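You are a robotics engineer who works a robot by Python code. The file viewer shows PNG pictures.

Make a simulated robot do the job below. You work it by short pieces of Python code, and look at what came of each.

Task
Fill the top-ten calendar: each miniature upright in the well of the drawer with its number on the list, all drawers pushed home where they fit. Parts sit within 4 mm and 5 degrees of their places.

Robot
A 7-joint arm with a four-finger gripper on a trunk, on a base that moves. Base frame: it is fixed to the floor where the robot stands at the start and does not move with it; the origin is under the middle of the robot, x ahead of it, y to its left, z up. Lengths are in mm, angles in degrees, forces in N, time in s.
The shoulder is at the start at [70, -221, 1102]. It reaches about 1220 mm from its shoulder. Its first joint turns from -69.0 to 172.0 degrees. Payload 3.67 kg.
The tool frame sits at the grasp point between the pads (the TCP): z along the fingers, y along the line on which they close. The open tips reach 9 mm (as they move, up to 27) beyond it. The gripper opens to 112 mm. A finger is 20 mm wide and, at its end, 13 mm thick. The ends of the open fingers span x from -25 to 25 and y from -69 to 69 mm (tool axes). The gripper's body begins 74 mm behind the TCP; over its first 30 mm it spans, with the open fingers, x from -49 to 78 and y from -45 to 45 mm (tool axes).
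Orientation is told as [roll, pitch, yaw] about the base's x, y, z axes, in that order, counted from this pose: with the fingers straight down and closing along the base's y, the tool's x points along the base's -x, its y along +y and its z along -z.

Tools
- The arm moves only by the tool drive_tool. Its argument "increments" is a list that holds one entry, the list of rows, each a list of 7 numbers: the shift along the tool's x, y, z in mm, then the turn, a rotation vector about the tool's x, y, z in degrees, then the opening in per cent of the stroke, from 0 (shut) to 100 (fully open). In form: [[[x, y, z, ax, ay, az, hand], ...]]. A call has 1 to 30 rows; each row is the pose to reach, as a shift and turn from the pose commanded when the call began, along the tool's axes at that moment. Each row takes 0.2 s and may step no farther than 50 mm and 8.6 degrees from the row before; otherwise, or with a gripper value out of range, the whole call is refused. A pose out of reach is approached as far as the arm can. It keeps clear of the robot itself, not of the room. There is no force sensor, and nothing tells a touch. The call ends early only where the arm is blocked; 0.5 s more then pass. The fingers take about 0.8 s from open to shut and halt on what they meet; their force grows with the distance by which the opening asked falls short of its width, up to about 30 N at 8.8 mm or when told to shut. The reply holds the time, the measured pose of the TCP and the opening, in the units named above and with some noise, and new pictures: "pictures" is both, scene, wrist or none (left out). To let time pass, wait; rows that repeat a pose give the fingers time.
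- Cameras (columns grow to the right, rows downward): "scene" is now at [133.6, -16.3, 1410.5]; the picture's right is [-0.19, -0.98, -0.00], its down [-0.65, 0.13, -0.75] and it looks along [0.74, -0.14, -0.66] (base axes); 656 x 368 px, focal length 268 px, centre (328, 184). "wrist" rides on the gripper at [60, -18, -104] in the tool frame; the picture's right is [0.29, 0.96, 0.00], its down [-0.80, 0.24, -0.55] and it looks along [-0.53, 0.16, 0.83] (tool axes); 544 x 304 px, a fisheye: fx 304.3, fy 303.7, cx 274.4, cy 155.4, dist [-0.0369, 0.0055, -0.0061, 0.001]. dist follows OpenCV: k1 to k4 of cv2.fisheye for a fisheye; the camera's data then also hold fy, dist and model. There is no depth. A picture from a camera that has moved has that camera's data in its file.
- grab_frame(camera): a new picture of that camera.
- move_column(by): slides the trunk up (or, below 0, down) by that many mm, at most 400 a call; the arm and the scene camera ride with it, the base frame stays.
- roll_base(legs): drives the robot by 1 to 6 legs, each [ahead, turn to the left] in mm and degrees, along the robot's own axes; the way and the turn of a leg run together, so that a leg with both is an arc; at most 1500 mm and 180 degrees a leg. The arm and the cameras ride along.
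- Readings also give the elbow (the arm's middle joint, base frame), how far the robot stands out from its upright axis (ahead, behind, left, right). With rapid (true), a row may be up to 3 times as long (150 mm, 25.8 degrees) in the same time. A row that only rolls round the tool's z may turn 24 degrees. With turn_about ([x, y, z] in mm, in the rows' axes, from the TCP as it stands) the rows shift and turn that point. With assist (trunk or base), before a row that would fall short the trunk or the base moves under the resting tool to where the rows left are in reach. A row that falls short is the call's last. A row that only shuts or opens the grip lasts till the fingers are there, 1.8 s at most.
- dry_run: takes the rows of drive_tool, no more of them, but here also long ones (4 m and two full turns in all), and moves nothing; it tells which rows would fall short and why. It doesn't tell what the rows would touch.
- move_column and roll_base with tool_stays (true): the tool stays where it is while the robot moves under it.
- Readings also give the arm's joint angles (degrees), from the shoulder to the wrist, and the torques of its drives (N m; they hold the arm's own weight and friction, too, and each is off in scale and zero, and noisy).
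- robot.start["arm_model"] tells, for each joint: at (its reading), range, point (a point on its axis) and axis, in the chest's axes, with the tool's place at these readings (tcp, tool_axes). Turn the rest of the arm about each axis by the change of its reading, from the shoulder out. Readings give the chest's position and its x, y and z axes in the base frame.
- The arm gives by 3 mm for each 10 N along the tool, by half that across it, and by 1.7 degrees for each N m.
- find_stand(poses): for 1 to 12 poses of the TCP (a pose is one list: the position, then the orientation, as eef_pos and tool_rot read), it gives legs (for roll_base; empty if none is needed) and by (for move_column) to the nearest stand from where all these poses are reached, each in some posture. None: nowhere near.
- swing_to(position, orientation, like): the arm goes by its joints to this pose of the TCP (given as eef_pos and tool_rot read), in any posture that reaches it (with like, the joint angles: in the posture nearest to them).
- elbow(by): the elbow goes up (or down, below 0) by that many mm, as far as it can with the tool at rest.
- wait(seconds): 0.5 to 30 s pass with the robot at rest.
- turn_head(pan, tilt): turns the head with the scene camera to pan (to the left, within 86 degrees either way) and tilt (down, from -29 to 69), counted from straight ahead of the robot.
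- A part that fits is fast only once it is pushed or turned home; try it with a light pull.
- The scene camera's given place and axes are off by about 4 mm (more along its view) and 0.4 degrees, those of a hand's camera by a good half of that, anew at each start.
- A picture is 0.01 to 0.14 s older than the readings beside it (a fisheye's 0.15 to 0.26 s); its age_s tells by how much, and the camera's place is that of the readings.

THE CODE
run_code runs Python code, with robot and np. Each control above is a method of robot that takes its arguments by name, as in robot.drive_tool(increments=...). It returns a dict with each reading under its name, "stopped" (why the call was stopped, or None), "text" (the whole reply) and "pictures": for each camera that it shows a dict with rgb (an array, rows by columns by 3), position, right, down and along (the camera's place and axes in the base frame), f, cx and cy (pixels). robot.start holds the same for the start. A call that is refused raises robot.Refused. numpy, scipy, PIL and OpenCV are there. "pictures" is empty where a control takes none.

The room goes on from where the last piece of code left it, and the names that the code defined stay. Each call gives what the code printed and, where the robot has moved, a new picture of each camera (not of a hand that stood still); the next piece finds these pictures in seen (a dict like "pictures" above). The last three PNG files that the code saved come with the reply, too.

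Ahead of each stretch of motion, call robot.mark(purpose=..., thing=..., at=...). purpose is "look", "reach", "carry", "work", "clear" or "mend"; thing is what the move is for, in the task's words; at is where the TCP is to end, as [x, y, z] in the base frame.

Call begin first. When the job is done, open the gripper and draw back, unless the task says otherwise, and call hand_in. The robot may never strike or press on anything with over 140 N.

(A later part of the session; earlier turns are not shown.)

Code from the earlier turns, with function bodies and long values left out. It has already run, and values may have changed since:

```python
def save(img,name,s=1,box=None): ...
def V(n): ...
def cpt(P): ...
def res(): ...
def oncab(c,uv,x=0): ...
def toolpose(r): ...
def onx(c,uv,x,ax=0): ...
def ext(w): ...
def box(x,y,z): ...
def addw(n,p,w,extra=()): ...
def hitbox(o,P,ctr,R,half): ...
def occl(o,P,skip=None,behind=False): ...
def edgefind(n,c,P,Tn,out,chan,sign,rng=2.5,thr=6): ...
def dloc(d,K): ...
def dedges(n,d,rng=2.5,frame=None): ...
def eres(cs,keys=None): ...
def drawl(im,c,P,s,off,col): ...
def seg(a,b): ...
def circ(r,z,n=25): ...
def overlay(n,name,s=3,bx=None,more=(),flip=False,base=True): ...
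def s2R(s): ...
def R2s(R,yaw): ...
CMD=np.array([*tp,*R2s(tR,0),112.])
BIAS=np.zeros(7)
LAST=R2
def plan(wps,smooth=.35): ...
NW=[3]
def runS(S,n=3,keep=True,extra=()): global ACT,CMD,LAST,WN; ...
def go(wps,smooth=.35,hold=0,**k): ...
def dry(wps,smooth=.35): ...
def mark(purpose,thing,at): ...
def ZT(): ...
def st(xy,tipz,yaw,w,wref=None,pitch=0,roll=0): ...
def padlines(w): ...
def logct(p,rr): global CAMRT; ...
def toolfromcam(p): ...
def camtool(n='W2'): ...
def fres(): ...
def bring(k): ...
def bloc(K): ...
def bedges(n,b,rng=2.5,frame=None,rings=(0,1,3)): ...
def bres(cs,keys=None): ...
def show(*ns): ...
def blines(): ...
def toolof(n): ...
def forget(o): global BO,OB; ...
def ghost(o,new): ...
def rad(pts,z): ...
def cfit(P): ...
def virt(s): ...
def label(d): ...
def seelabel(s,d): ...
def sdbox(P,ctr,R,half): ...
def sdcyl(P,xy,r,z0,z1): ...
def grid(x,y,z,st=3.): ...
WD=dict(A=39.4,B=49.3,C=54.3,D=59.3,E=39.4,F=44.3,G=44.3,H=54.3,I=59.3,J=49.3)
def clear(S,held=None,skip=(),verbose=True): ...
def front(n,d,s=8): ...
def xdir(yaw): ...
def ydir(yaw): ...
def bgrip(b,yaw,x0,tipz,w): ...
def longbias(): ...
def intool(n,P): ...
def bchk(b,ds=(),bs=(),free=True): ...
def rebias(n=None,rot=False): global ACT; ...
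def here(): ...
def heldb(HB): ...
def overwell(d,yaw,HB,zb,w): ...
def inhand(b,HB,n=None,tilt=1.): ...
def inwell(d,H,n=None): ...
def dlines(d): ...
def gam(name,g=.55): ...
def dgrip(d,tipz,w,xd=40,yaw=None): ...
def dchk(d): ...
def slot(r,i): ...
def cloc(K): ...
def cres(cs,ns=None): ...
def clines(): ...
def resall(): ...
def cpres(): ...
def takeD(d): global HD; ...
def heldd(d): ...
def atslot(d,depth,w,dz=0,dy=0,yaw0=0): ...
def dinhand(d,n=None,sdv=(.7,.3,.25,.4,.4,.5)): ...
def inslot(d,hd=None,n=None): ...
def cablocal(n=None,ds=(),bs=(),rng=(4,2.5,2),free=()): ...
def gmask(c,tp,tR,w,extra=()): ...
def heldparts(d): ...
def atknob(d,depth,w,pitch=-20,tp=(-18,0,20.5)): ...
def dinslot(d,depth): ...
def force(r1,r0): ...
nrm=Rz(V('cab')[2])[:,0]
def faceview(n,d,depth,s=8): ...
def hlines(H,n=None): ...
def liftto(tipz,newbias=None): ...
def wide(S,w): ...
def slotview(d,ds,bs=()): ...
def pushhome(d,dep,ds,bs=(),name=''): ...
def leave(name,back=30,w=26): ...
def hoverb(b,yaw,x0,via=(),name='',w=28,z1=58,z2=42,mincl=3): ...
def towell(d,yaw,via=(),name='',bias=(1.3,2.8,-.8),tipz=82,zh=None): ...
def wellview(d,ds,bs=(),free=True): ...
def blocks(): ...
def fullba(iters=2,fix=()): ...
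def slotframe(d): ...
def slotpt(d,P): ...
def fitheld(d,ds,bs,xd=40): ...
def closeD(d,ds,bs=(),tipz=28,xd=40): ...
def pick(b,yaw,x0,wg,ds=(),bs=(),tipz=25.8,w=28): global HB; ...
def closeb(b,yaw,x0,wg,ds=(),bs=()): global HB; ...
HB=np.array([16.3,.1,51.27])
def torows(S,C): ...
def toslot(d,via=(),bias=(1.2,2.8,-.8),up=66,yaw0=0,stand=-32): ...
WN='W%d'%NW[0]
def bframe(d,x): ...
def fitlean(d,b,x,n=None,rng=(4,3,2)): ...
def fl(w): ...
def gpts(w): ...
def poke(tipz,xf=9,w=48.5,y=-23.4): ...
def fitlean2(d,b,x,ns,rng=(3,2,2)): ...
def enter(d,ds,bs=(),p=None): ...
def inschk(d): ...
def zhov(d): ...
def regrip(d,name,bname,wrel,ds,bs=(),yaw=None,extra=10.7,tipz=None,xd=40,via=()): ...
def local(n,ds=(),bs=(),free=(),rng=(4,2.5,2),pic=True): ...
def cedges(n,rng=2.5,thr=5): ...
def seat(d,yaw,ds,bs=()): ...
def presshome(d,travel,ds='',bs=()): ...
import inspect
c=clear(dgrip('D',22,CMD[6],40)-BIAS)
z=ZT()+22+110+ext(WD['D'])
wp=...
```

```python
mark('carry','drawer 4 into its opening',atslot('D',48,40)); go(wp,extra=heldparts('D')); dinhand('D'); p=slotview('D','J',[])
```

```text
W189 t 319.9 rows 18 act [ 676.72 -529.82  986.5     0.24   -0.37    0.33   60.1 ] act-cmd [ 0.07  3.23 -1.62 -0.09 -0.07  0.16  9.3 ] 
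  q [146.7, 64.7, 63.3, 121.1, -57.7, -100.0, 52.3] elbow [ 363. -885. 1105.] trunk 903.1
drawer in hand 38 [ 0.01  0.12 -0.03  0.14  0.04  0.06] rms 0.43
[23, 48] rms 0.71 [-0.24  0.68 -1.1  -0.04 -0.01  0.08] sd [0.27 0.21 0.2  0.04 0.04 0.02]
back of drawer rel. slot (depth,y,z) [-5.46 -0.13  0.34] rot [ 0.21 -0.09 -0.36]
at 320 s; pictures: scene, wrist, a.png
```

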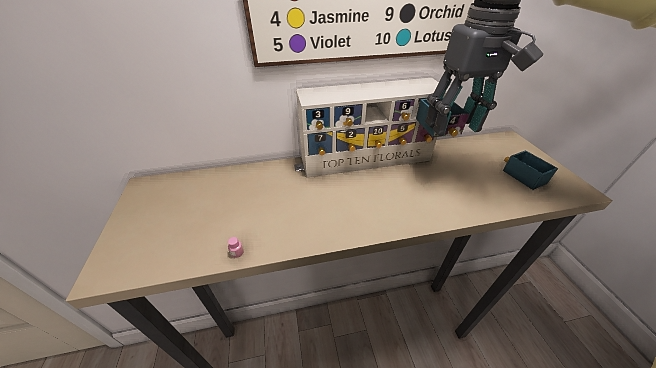

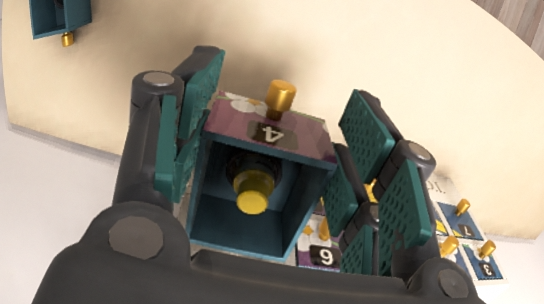

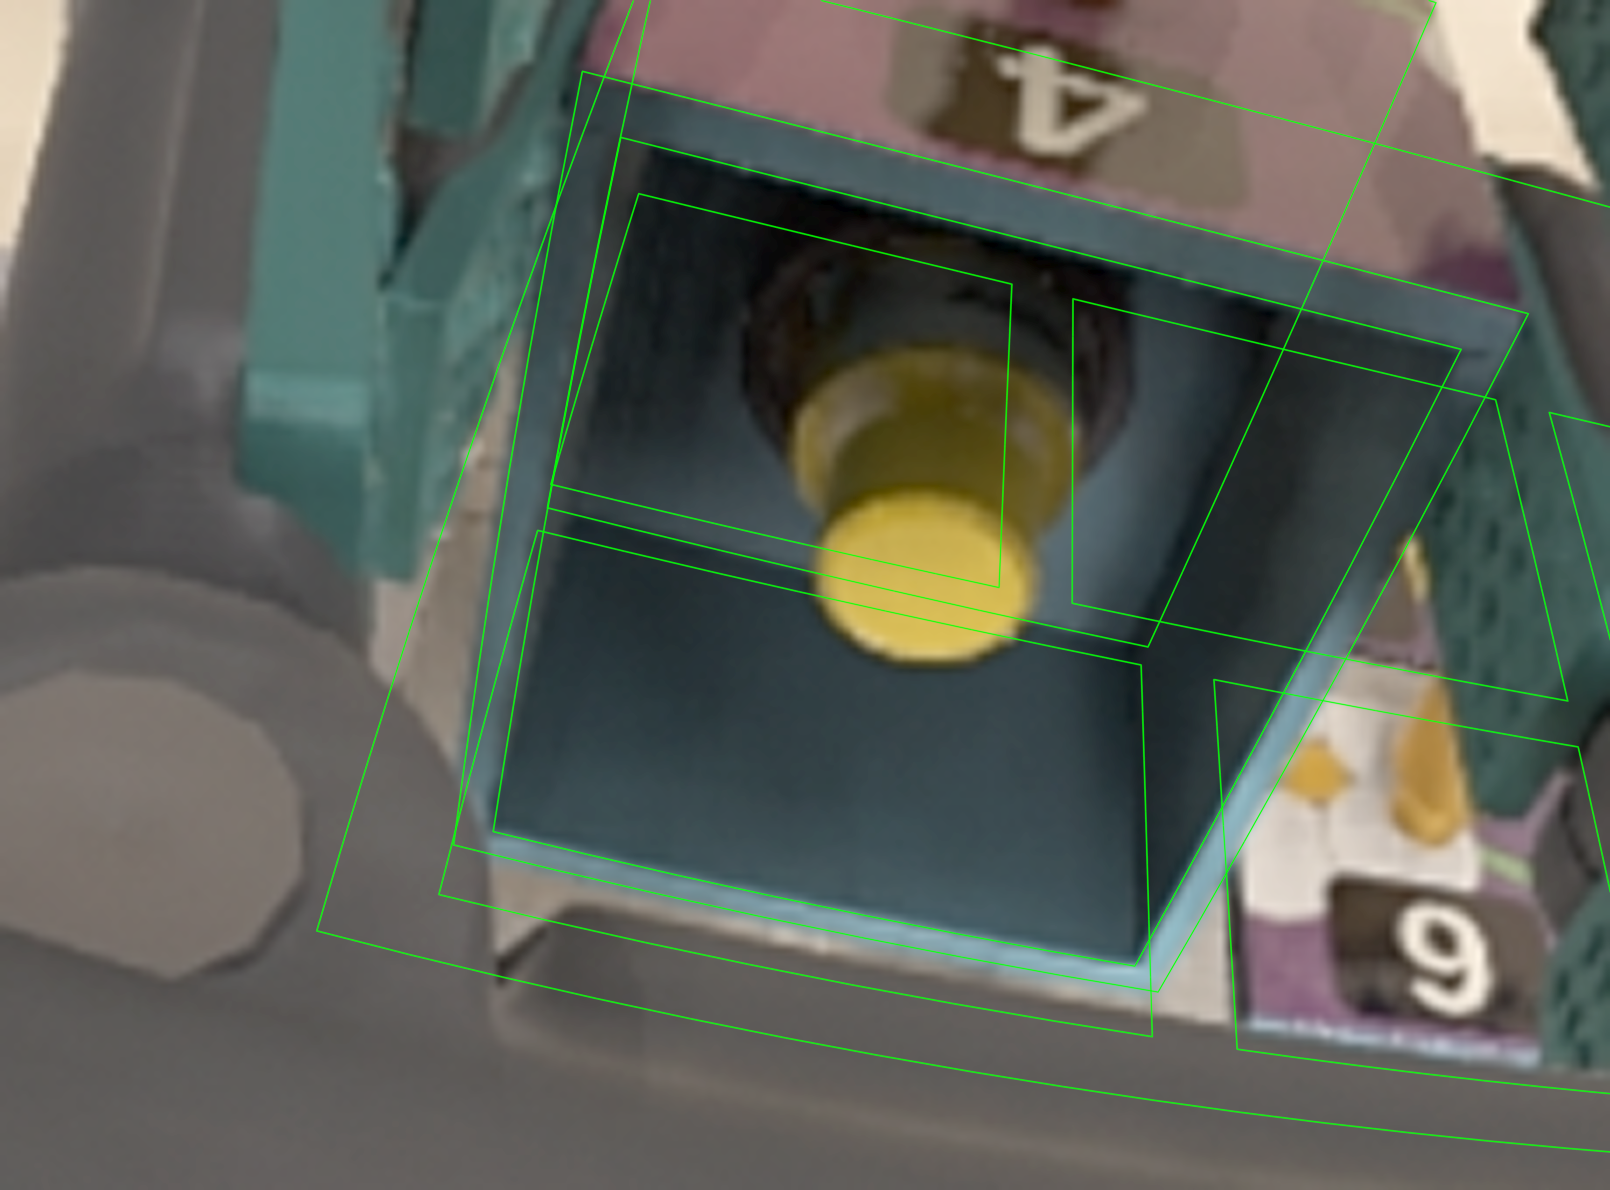

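```python
inschk('D'); p=enter('D','J',[]); print(p, LAST['gripper_width'])
```

```text
clearance {'cab': (3.5, 0), 'knobE': (6.4, 0)}
back of drawer rel. slot (depth,y,z) [-5.46 -0.13  0.34] rot [ 0.21 -0.09 -0.36]
bias [ 0.16  2.99 -0.28 -0.17 -0.09  0.21]
W190 t 321.1 rows 5 act [ 690.68 -529.98  986.68    0.73   -0.33    0.4    60.1 ] act-cmd [ 0.5   3.19 -1.13  0.04 -0.02  0.23  9.3 ] 
  q [146.0, 63.8, 62.9, 119.7, -58.2, -99.4, 50.9] elbow [ 373. -882. 1106.] trunk 903.1
[33, 35] rms 0.53 [ 0.53 -1.17 -1.24  0.09 -0.    0.05] sd [0.25 0.2  0.18 0.04 0.04 0.02]
back of drawer rel. slot (depth,y,z) [ 6.38  0.57 -0.76] rot [0.23 0.07 0.16]
force [0.3 0.4 1.7]
bias [-1.39  3.14 -0.85 -0.    0.07  0.23]
W191 t 322.8 rows 7 act [ 734.45 -530.87  987.09    0.79   -0.28    0.31   60.1 ] act-cmd [ 0.98  2.22 -0.88  0.26  0.03  0.15  9.3 ] 
  q [143.0, 60.7, 62.8, 114.6, -59.7, -98.2, 48.1] elbow [ 398. -870. 1119.] trunk 902.4
[57, 0] rms 0.35 [ 0.66 -0.32 -0.67  0.02  0.07 -0.02] sd [0.32 0.22 0.32 0.05 0.04 0.04]
back of drawer rel. slot (depth,y,z) [51.17  0.22 -0.26] rot [0.19 0.06 0.31]
force [-0.  -0.4  5.5]
[51.17  0.22 -0.26] 60.1
at 323 s; pictures: scene, wrist, a.png
```

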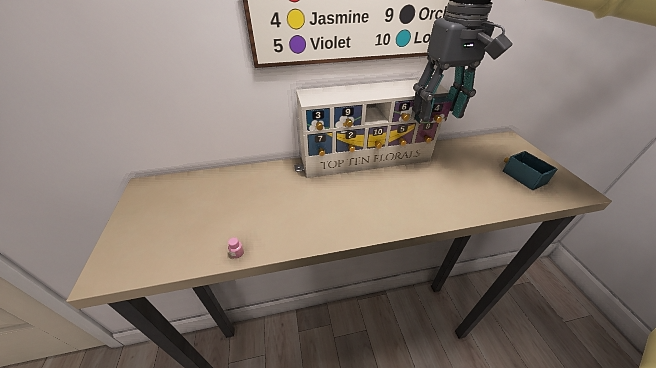

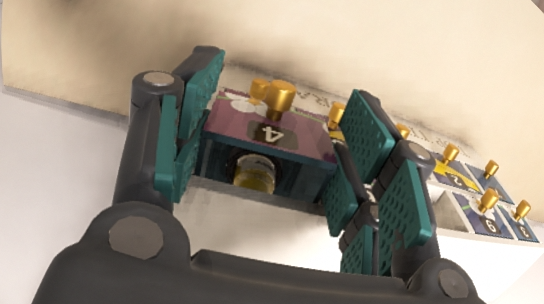

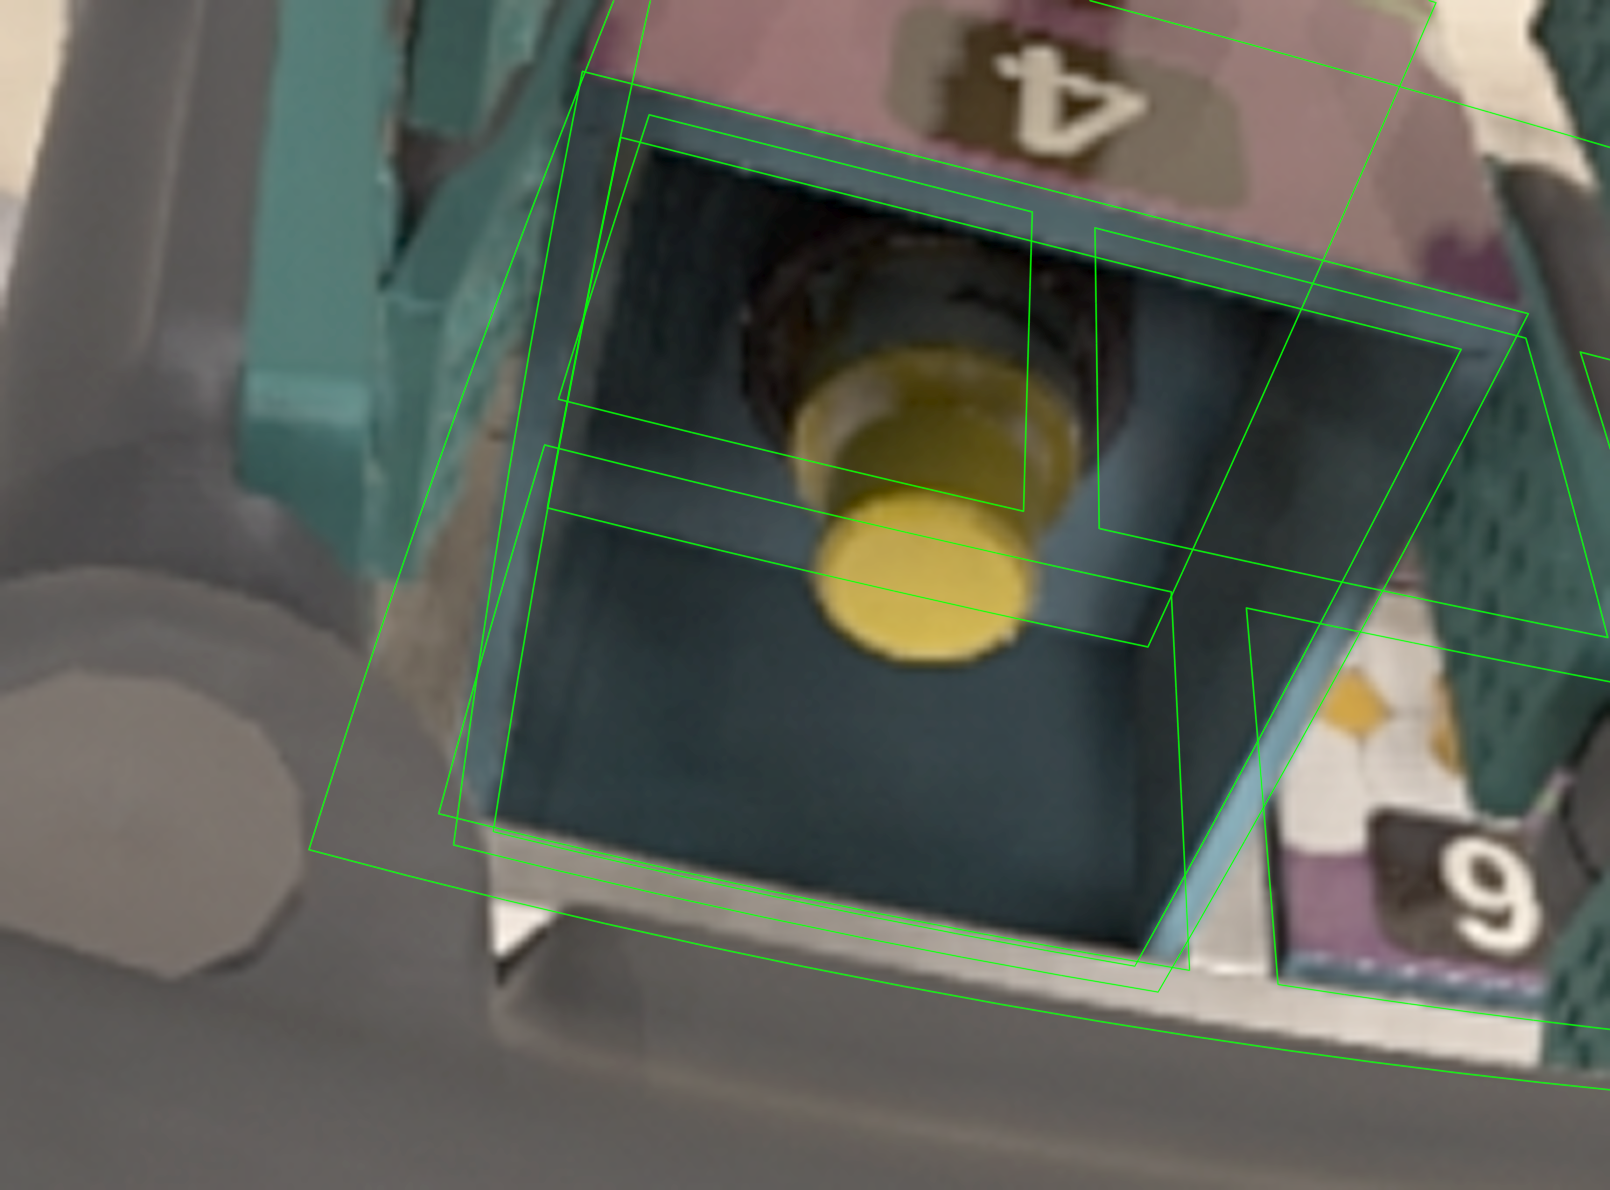

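```python
src=inspect.getsource(pushhome).replace("k0=atknob(d,dep-2,a[6])","k0=atknob(d,dep-5,a[6])").replace("go(wp,smooth=.2); cablocal(ds=ds,bs=bs)\n","go(wp,smooth=.2); cablocal(ds=ds,bs=bs); assert abs(LAST['gripper_width']-25)<2.5\n").replace("faceview('W29','B',74)","faceview('W156','G',74)").replace('def pushhome','def pushhome2')
exec(src)
pushhome2('D',p[0]+.2,'J',[],name='4'); print(LAST['gripper_width'])
```

```text
bias [ 0.09  2.79 -0.53  0.31  0.06  0.19]
W192 t 323.5 rows 1 act [ 734.92 -529.68  987.98    0.8    -0.23    0.42   67.2 ] act-cmd [ 1.44  3.41  0.    0.05  0.07  0.25 -0.1 ] 
  q [143.0, 60.7, 62.8, 114.5, -59.7, -98.2, 48.0] elbow [ 397. -867. 1116.] trunk 902.4
clearance {'cab': (6.2, 0), 'knobE': (5.4, 1)}
clearance {'cab': (2.9, 0)}
W193 t 325.0 rows 6 act [ 700.3  -529.5   966.68    0.24  -19.9    -0.14   24.4 ] act-cmd [-1.38  3.   -1.43  0.02  0.1  -0.14 -0.6 ] 
  q [146.8, 69.8, 64.3, 129.2, -74.6, -89.3, 55.0] elbow [ 342. -903. 1068.] trunk 901.4
[73, 0] rms 0.43 [ 0.01  0.77 -0.51 -0.04  0.02  0.02] sd [0.22 0.19 0.26 0.05 0.04 0.04]
knob in tool [-19.32  -0.31  21.03]
knob colour [134.64  98.73  45.49]
bias [-1.32  3.17 -0.45  0.01  0.07 -0.1 ]
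W194 t 327.1 rows 7 act [ 728.3  -529.75  968.18    0.23  -19.39   -0.13   13.  ] act-cmd [-3.51  2.52  0.08  0.01  0.61 -0.13 11.  ] 
  q [145.5, 67.4, 63.2, 125.8, -75.0, -87.8, 53.4] elbow [ 358. -895. 1083.] trunk 901.4
[103, 0] rms 0.34 [ 0.06 -0.54 -0.1   0.03  0.02 -0.04] sd [0.22 0.18 0.25 0.05 0.04 0.04]
press [14.3  1.   2.2]
W195 t 327.7 rows 2 act [ 727.55 -529.72  967.53    0.39  -19.86   -0.1    13.  ] act-cmd [ 1.24  2.59 -0.58  0.17  0.14 -0.1  11.  ] 
  q [145.8, 67.8, 63.1, 126.2, -75.4, -87.6, 53.5] elbow [ 355. -894. 1080.] trunk 902.2
[103, 0] rms 0.38 [-0.1   0.16  0.54  0.02 -0.02  0.03] sd [0.21 0.18 0.24 0.05 0.04 0.04]
pull [0.3 0.1 1.8]
13.0
at 328 s; pictures: scene, wrist, b.png, a.png
```

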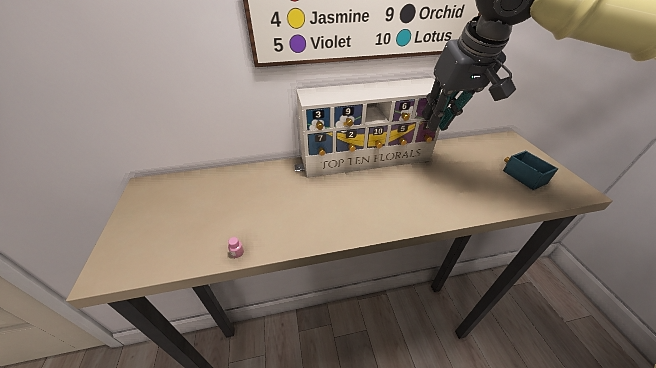

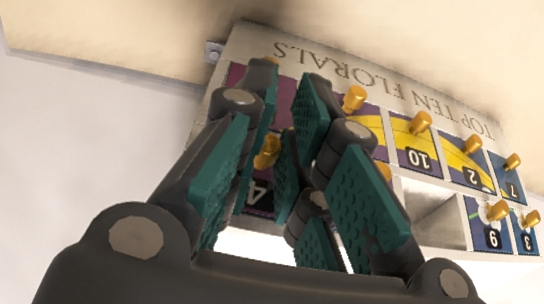

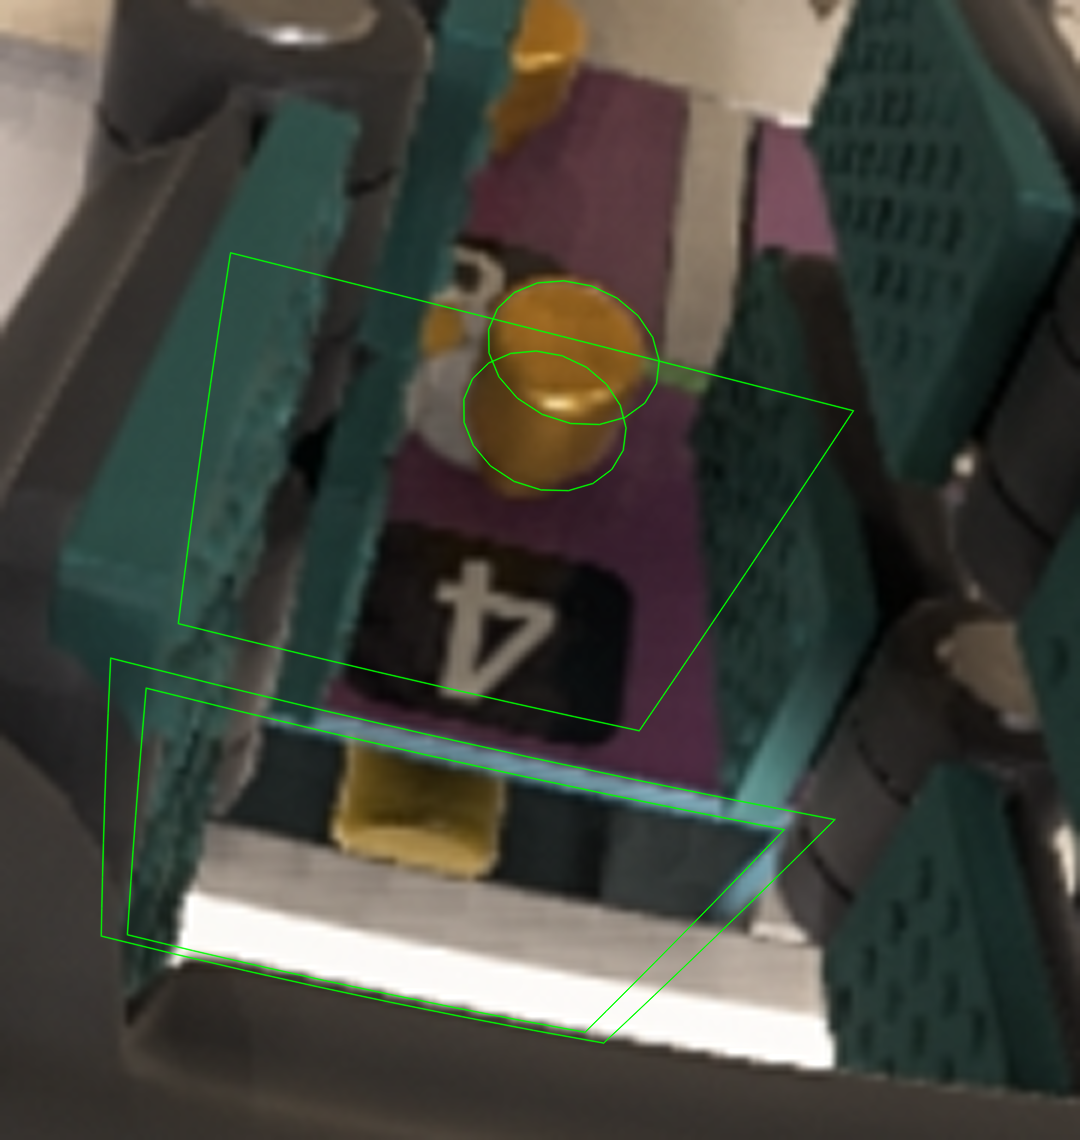

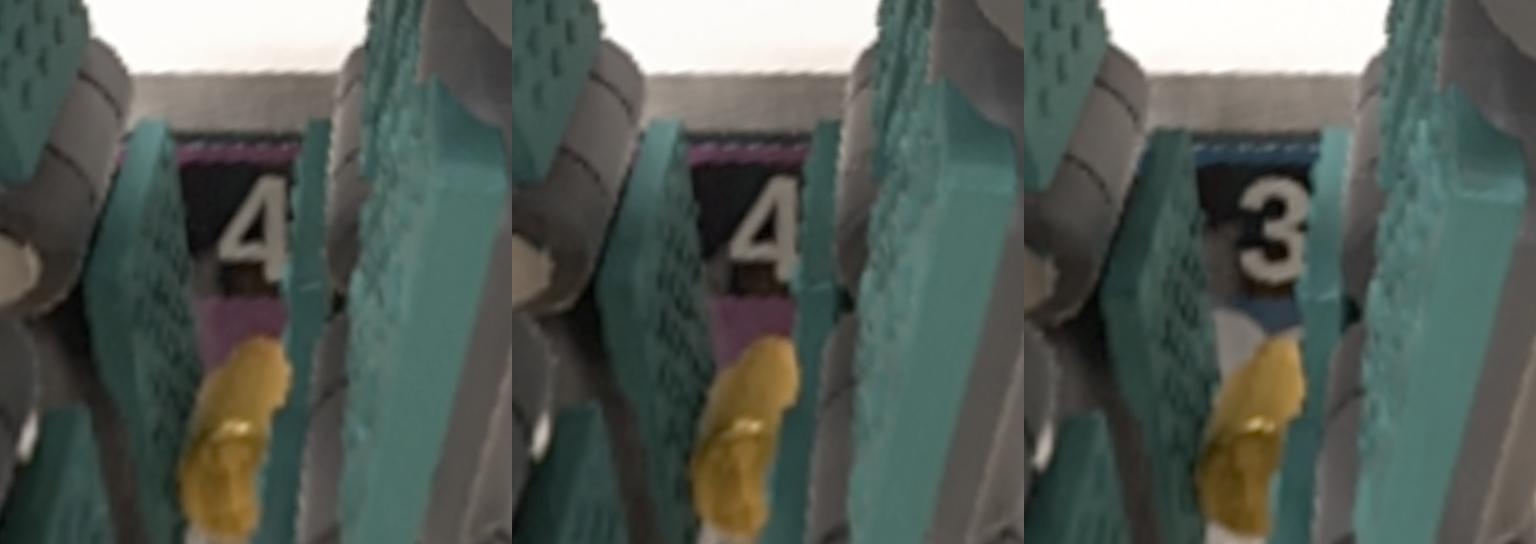

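```python
r1=LAST; s=CMD.copy(); s[:3]-=.8*nrm; runS(np.array([s,s])); cablocal(ds='J'); print('pull',force(LAST,r1))
save(np.hstack([faceview(n,'D',74) for n in ('W194',WN)]+[faceview('W156','G',74)]),'a.png')
for j in robot.start['arm_model']['joints'] if 'joints' in robot.start['arm_model'] else []: print(j['range'])
```

```text
W196 t 328.3 rows 2 act [ 726.11 -529.76  966.96    0.32  -19.93   -0.04   13.  ] act-cmd [ 0.6   2.56 -1.14  0.1   0.07 -0.04 11.  ] 
  q [145.8, 67.9, 63.1, 126.3, -75.4, -87.6, 53.6] elbow [ 356. -897. 1080.] trunk 902.2
[103, 0] rms 0.4 [-0.24  0.67  0.53 -0.02 -0.05  0.04] sd [0.21 0.19 0.25 0.05 0.04 0.04]
pull [-1.3 -0.7 -0. ]
at 328 s; pictures: scene, wrist, a.png
```

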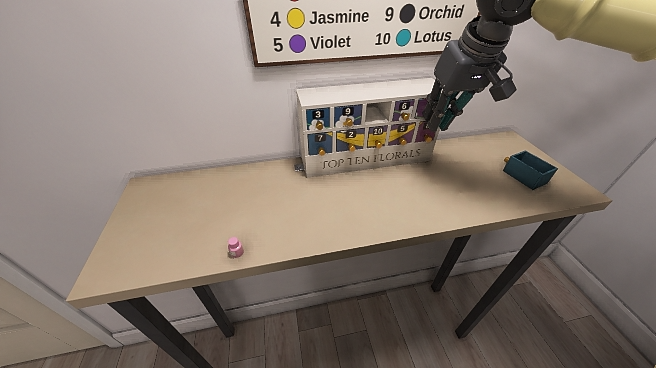

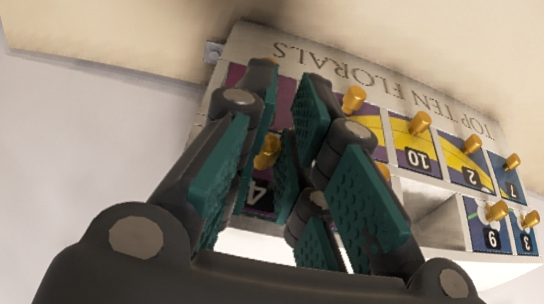

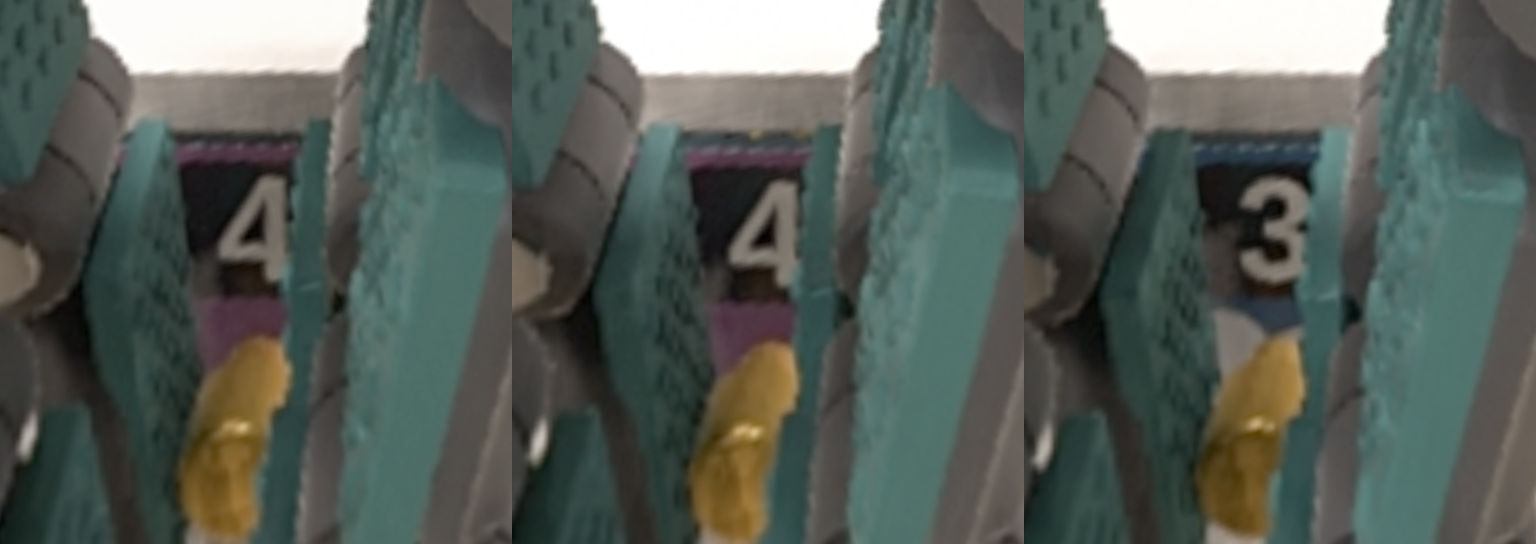

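```python
b0=here(); b0[6]=26; b0[:3]-=30*nrm; b0[2]+=8
HBp=np.array([21.5,0,50.4]); yJ=V('dJ')[2]+90
wp=[(b0,100),(bgrip('pink',yJ,21.5,64,28),200),(bgrip('pink',yJ,21.5,26,28),60),(bgrip('pink',yJ,21.5,80,28),140),
    (overwell('J',yJ,HBp,55,7),220),(overwell('J',yJ,HBp,3,7),60),(overwell('J',yJ,HBp,30,24),60),(dgrip('J',52,60,40,194),120),(dgrip('J',22,60,40,194),60),(dgrip('J',110,60,40,194),140),
    (np.array([640,-560,985,60,0,0,41.]),200),(np.array([650,-412,987,0,0,0,41.]),200)]
dry(wp)
print(robot.start['arm_model'].keys())
for w_ in (15.9,20,23.5): clear(overwell('J',yJ,HBp,3,w_)-BIAS)
```

```text
83 rows
every row is in reach
dict_keys(['at', 'range', 'point', 'axis', 'slides', 'tcp', 'tool_axes'])
clearance {'J': (1.9, 0)}
clearance {'J': (1.9, 0)}
clearance {'J': (1.9, 0)}
at 328 s; pictures: scene, wrist
```

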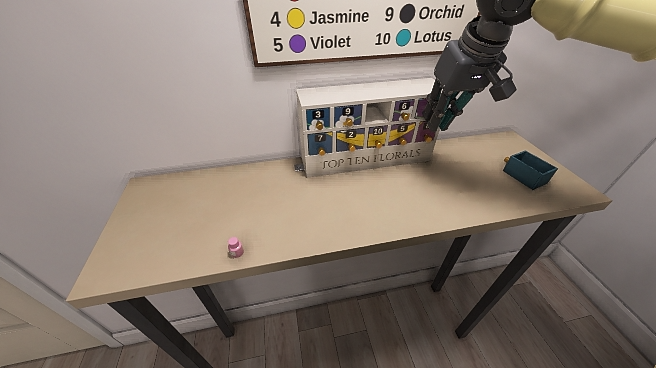

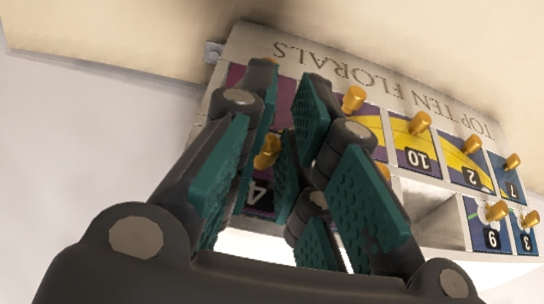

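```python
b=leave('4'); BIAS[:3]=[-.5,2.8,-.8]; b[:3]=CMD[:3]+BIAS[:3]-30*nrm+[0,0,8]
hoverb('pink',104,22,via=[(b,100),(np.array([650,-400,965,30,-8,0,28.]),200)],name='pink Tuberose (1)')
bchk('pink'); overlay(WN,'b.png',3)
```

```text
bias [ 1.51  2.49 -0.86  0.03  0.04 -0.03]
W197 t 329.2 rows 1 act [ 724.33 -531.01  966.61    0.29  -19.96   -0.05   25.9 ] act-cmd [-1.19  1.3  -1.5   0.07  0.04 -0.05 -0.1 ] 
  q [145.9, 68.0, 63.1, 126.5, -75.4, -87.6, 53.6] elbow [ 354. -895. 1079.] trunk 902.2
clearance {'cab': (8.8, 0), 'knobE': (20.9, 1), 'knobD': (4.6, 0), 'pink': (11.4, 17)}
clearance {'pink': (5.5, 0)}
18 rows
every row is in reach
W198 t 333.2 rows 18 act [583.55 -98.56 888.56 104.07   0.17   0.13  27.9 ] act-cmd [ 1.66  1.84 -0.17  0.17  0.17  0.13 -0.1 ] 
  q [127.0, 19.0, 84.4, 125.0, -56.7, -76.8, -5.2] elbow [ 625. -565. 1203.] trunk 902.3
[[35]] rms 0.52 {'pW198': array([ 1.17,  1.04,  0.12, -0.04,  0.05,  0.02])}
pink moved [0. 0.] cap top in tool [21.04  0.27 36.33] tips z 43.147425496543065
at 333 s; pictures: scene, wrist, b.png
```

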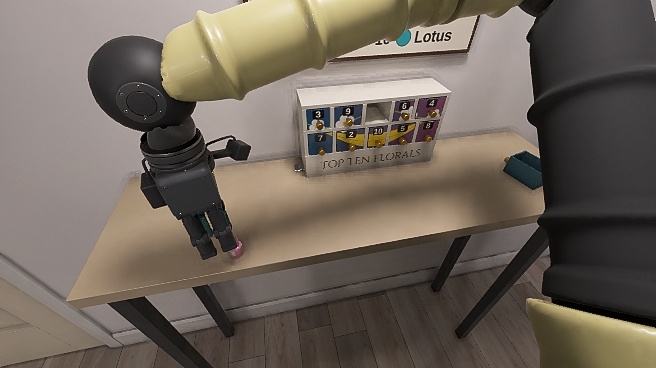

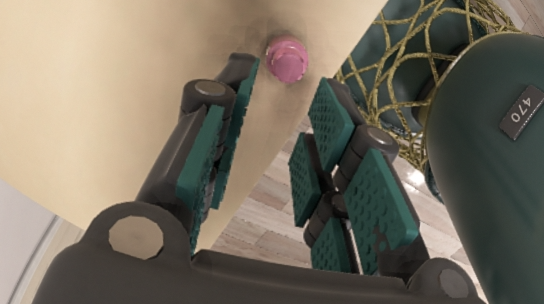

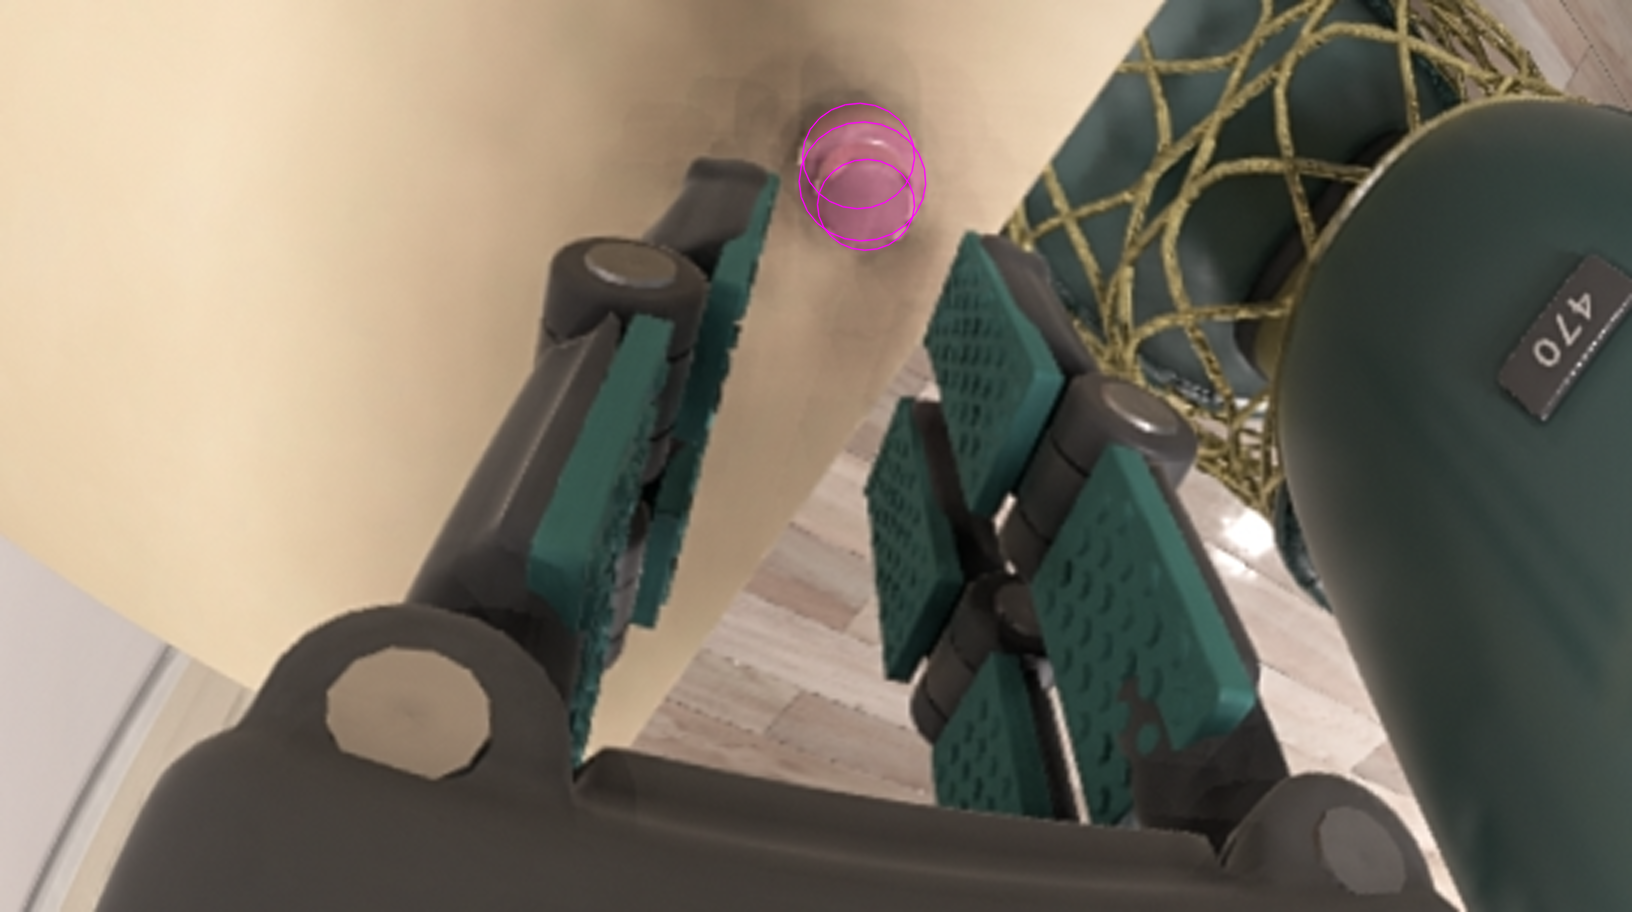

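```python
pick('pink',104,22,7)
```

```text
bias [0.06 2.05 0.35 0.18 0.15 0.19]
W199 t 334.3 rows 4 act [582.33 -95.91 871.05 104.15   0.08   0.12  27.9 ] act-cmd [ 0.99  3.73 -0.34  0.25  0.08  0.12 -0.1 ] 
  q [125.9, 18.4, 83.5, 125.8, -58.4, -75.6, -4.1] elbow [ 631. -564. 1193.] trunk 902.1
[[36]] rms 0.68 {'pW199': array([ 0.4 , -0.06, -0.12,  0.01,  0.01,  0.  ])}
pink moved [0. 0.] cap top in tool [23.11  0.97 18.34] tips z 25.169896037938315
bias [ 0.7   3.39 -0.28  0.26  0.1   0.12]
W200 t 334.8 rows 2 act [582.37 -96.11 871.06 104.15   0.07   0.12  15.7 ] act-cmd [ 0.77  4.61 -0.33  0.25  0.07  0.12  8.7 ] 
  q [125.9, 18.5, 83.4, 125.8, -58.4, -75.6, -4.2] elbow [ 633. -567. 1193.] trunk 902.1
in hand 21 grip xy, tilt [22.55 -0.17  0.01 -0.02] bottom [22.54 -0.18 51.6 ] rms 0.97
HB [22.54 -0.03 51.6 ]
at 335 s; pictures: scene, wrist, b.png, a.png
```

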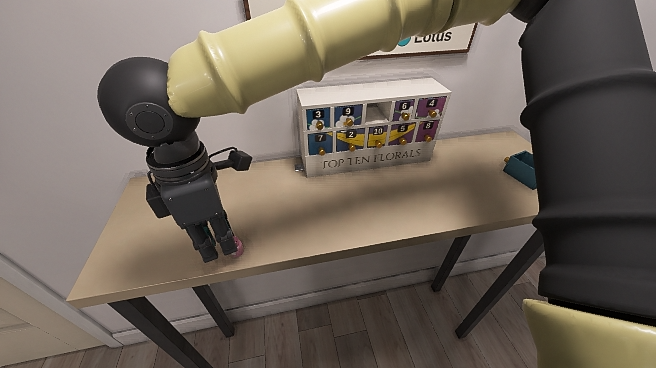

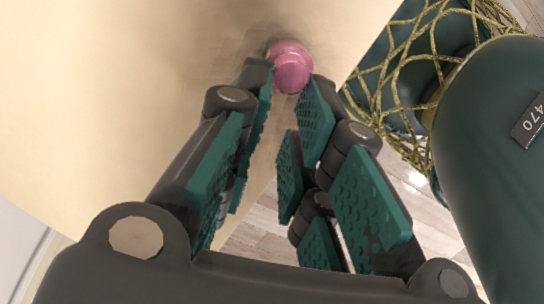

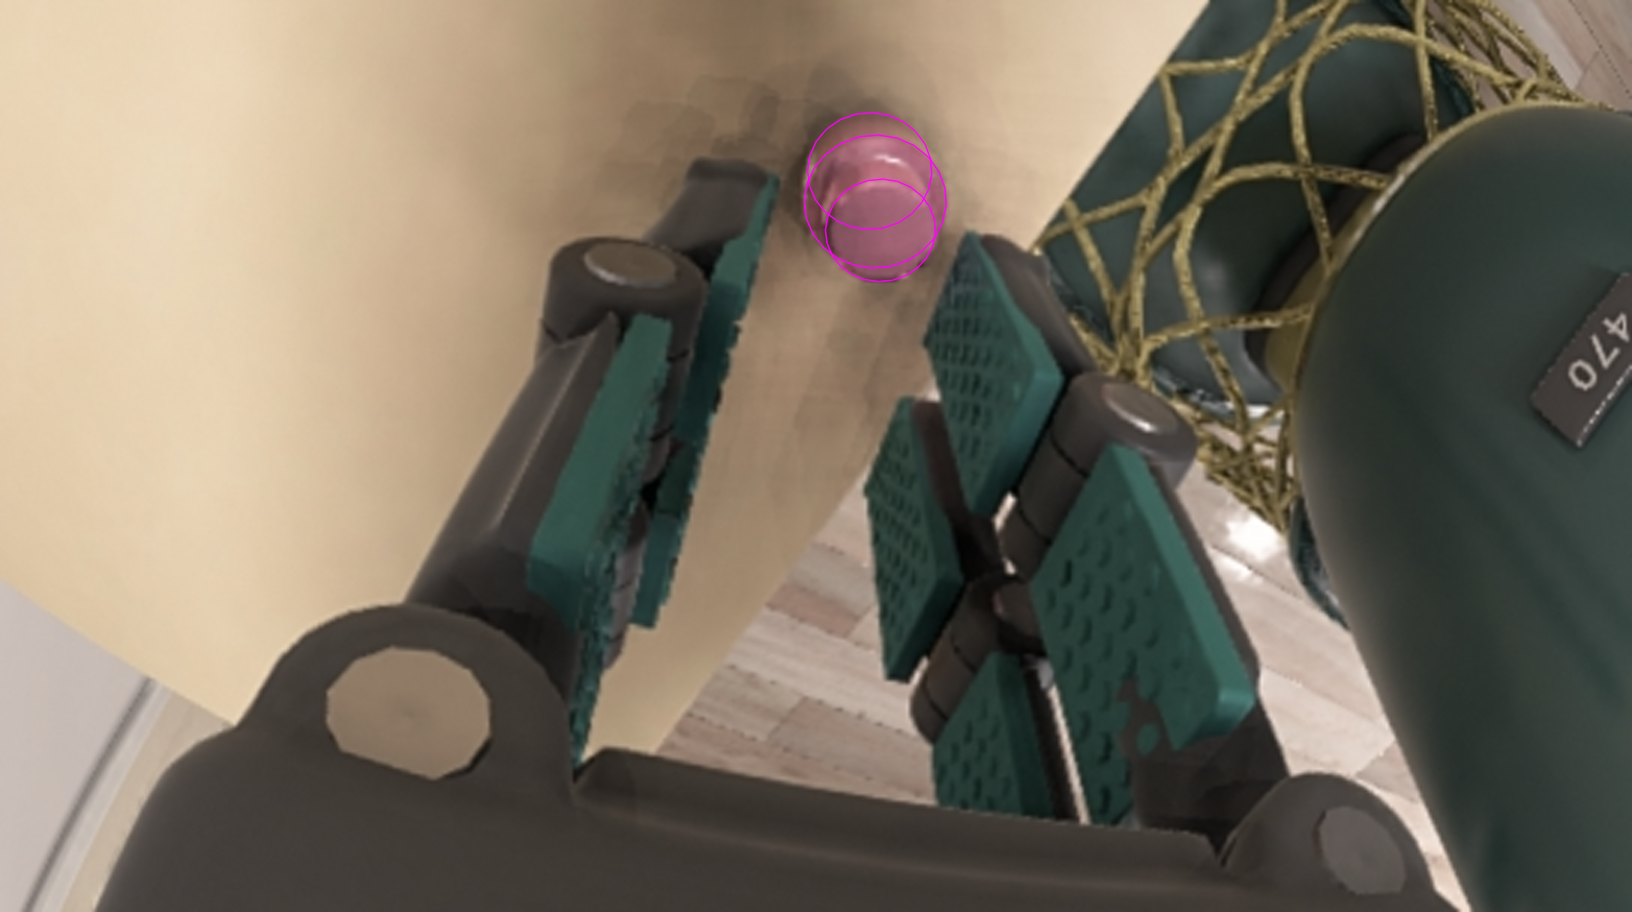

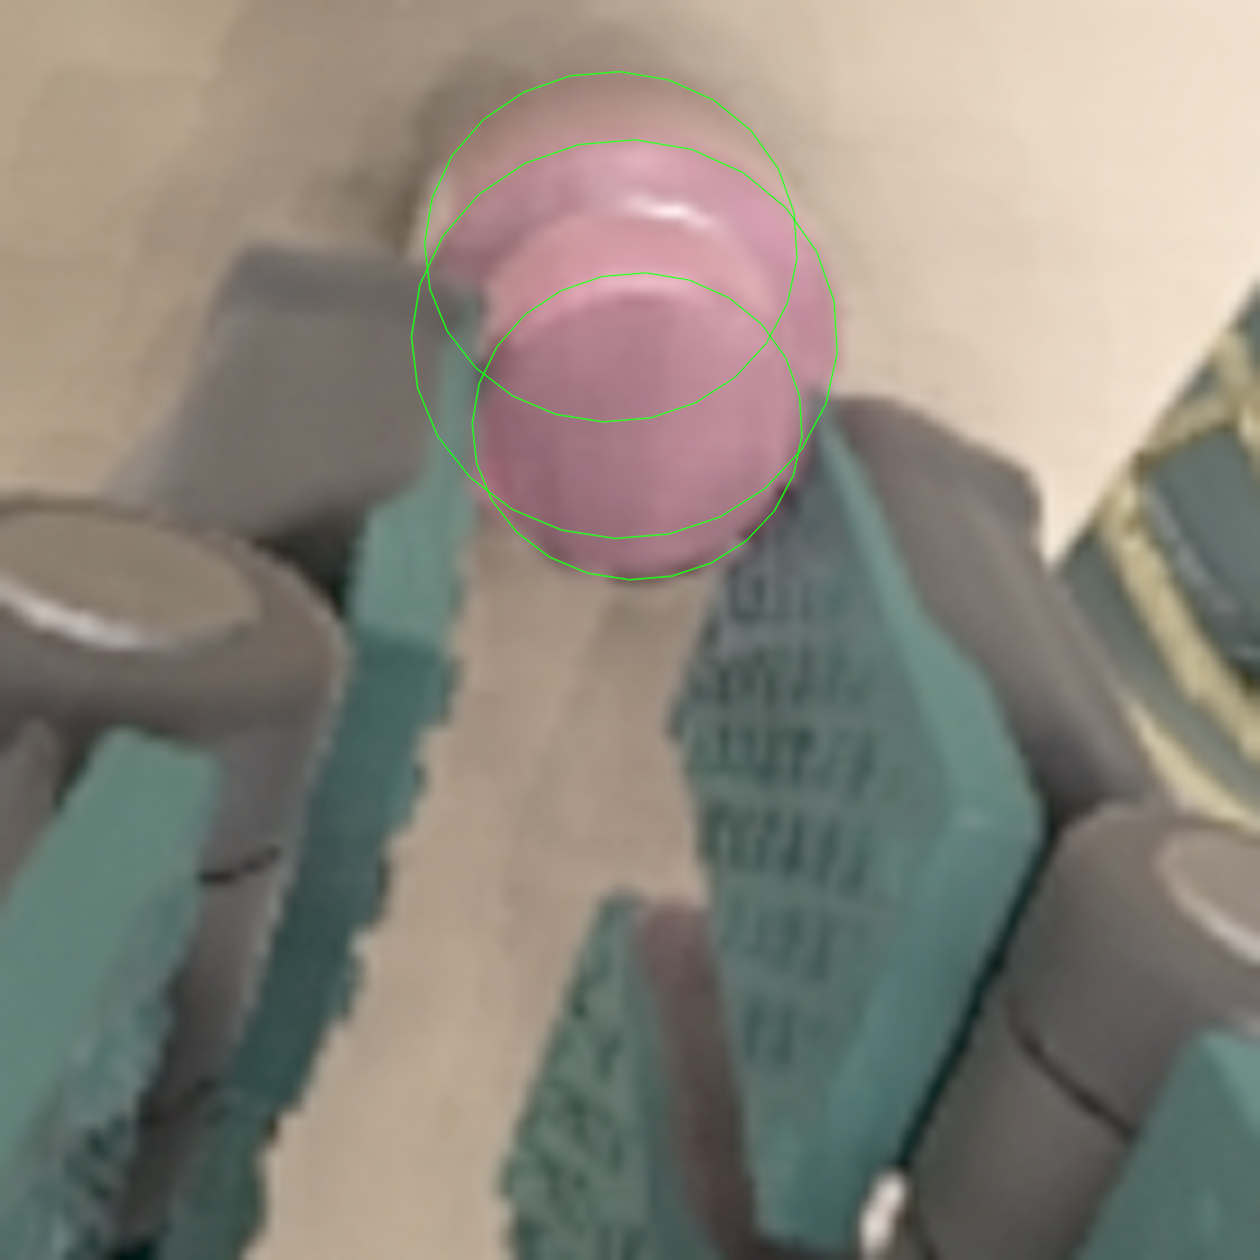

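```python
towell('J',104,name='pink Tuberose (1) into the well of drawer 1',bias=(1,2.8,-.8),tipz=80,zh=zhov('J')+1.5)
ghost('J','Jf'+str(NW[0]))
print(inhand('pink',HB)); p=wellview('J','',[]); overlay(WN,'b.png',3)
```

```text
bias [ 0.77  4.61 -0.33  0.25  0.07  0.12]
clearance {'table': (8.3, 0), 'J': (4.7, 20)}
clearance {'J': (2.9, 0)}
21 rows
every row is in reach
W201 t 339.3 rows 21 act [ 655.09 -725.5   893.87  104.11    0.15    0.09   15.7 ] act-cmd [1.37 3.05 0.1  0.21 0.15 0.09 8.7 ] 
  q [128.7, 87.2, 77.0, 119.8, -75.1, -111.2, -70.3] elbow [ 266. -943.  935.] trunk 902.3
in hand 28 grip xy, tilt [22.61  0.16  0.79  0.52] bottom [22.87 -0.23 51.6 ] rms 0.98
(array([22.87, -0.23, 51.6 ]), [array([[ 662.23, -754.95,  875.2 ],
       [ 664.09, -754.21,  875.22],
       [ 665.7 , -753.02,  875.24],
       [ 666.95, -751.44,  875.24],
       [ 667.75, -749.6 ,  875.24],
       [ 668.04, -747.62,  875.23],
       [ 667.81, -745.62,  875.21],
       [ 667.07, -743.76,  875.18],
       [ 665.87, -742.15,  875.15],
       [ 664.3 , -740.9 ,  875.11],
       [ 662.46, -740.1 ,  875.08],
       [ 660.47, -739.81,  875.05],
       [ 658.48, -740.04,  875.02],
       [ 656.61, -740.78,  875.  ],
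       [ 655.  , -741.98,  874.99],
       [ 653.76, -743.55,  874.98],
       [ 652.96, -745.39,  874.99],
       [ 652.67, -747.38,  875.  ],
       [ 652.9 , -749.37,  875.02],
       [ 653.64, -751.24,  875.05],
       [ 654.83, -752.85,  875.08],
       [ 656.41, -754.09,  875.11],
       [ 658.25, -754.89,  875.14],
       [ 660.23, -755.18,  875.18],
       [ 662.23, -754.95,  875.2 ]]), array([[ 663.44, -758.16,  842.96],
       [ 666.04, -757.13,  842.99],
       [ 668.28, -755.46,  843.01],
       [ 670.02, -753.27,  843.01],
       [ 671.13, -750.7 ,  843.01],
       [ 671.54, -747.94,  842.99],
       [ 671.21, -745.16,  842.96],
       [ 670.18, -742.56,  842.93],
       [ 668.52, -740.31,  842.88],
       [ 666.33, -738.58,  842.84],
       [ 663.76, -737.47,  842.79],
       [ 660.99, -737.06,  842.74],
       [ 658.22, -737.38,  842.71],
       [ 655.62, -738.41,  842.68],
       [ 653.37, -740.08,  842.66],
       [ 651.64, -742.27,  842.65],
       [ 650.53, -744.84,  842.66],
       [ 650.12, -747.6 ,  842.67],
       [ 650.44, -750.38,  842.7 ],
       [ 651.47, -752.98,  842.74],
       [ 653.14, -755.22,  842.78],
       [ 655.33, -756.96,  842.83],
       [ 657.89, -758.07,  842.88],
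       [ 660.66, -758.48,  842.92],
       [ 663.44, -758.16,  842.96]]), array([[ 663.21, -758.19,  861.55],
       [ 665.86, -757.15,  861.58],
       [ 668.15, -755.45,  861.6 ],
       [ 669.92, -753.21,  861.61],
       [ 671.05, -750.6 ,  861.6 ],
       [ 671.46, -747.78,  861.59],
       [ 671.14, -744.95,  861.56],
       [ 670.09, -742.3 ,  861.52],
       [ 668.39, -740.02,  861.48],
       [ 666.16, -738.25,  861.43],
       [ 663.54, -737.12,  861.38],
       [ 660.73, -736.7 ,  861.34],
       [ 657.9 , -737.03,  861.3 ],
       [ 655.25, -738.08,  861.27],
       [ 652.96, -739.78,  861.25],
       [ 651.19, -742.01,  861.24],
       [ 650.06, -744.62,  861.25],
       [ 649.64, -747.44,  861.26],
       [ 649.97, -750.27,  861.29],
       [ 651.02, -752.92,  861.33],
       [ 652.72, -755.21,  861.38],
       [ 654.95, -756.98,  861.42],
       [ 657.57, -758.11,  861.47],
       [ 660.38, -758.52,  861.52],
       [ 663.21, -758.19,  861.55]])])
[[56]] rms 0.47 {'pW201': array([ 0.  ,  0.24, -0.36, -0.  ,  0.  ,  0.  ]), 'dJ': array([ 660.38, -748.52,   13.87])}
bottle bottom rel. well [ 0.61  0.94 23.24] yaw [90.24  0.16  0.1 ]
at 339 s; pictures: scene, wrist, a.png, b.png
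```

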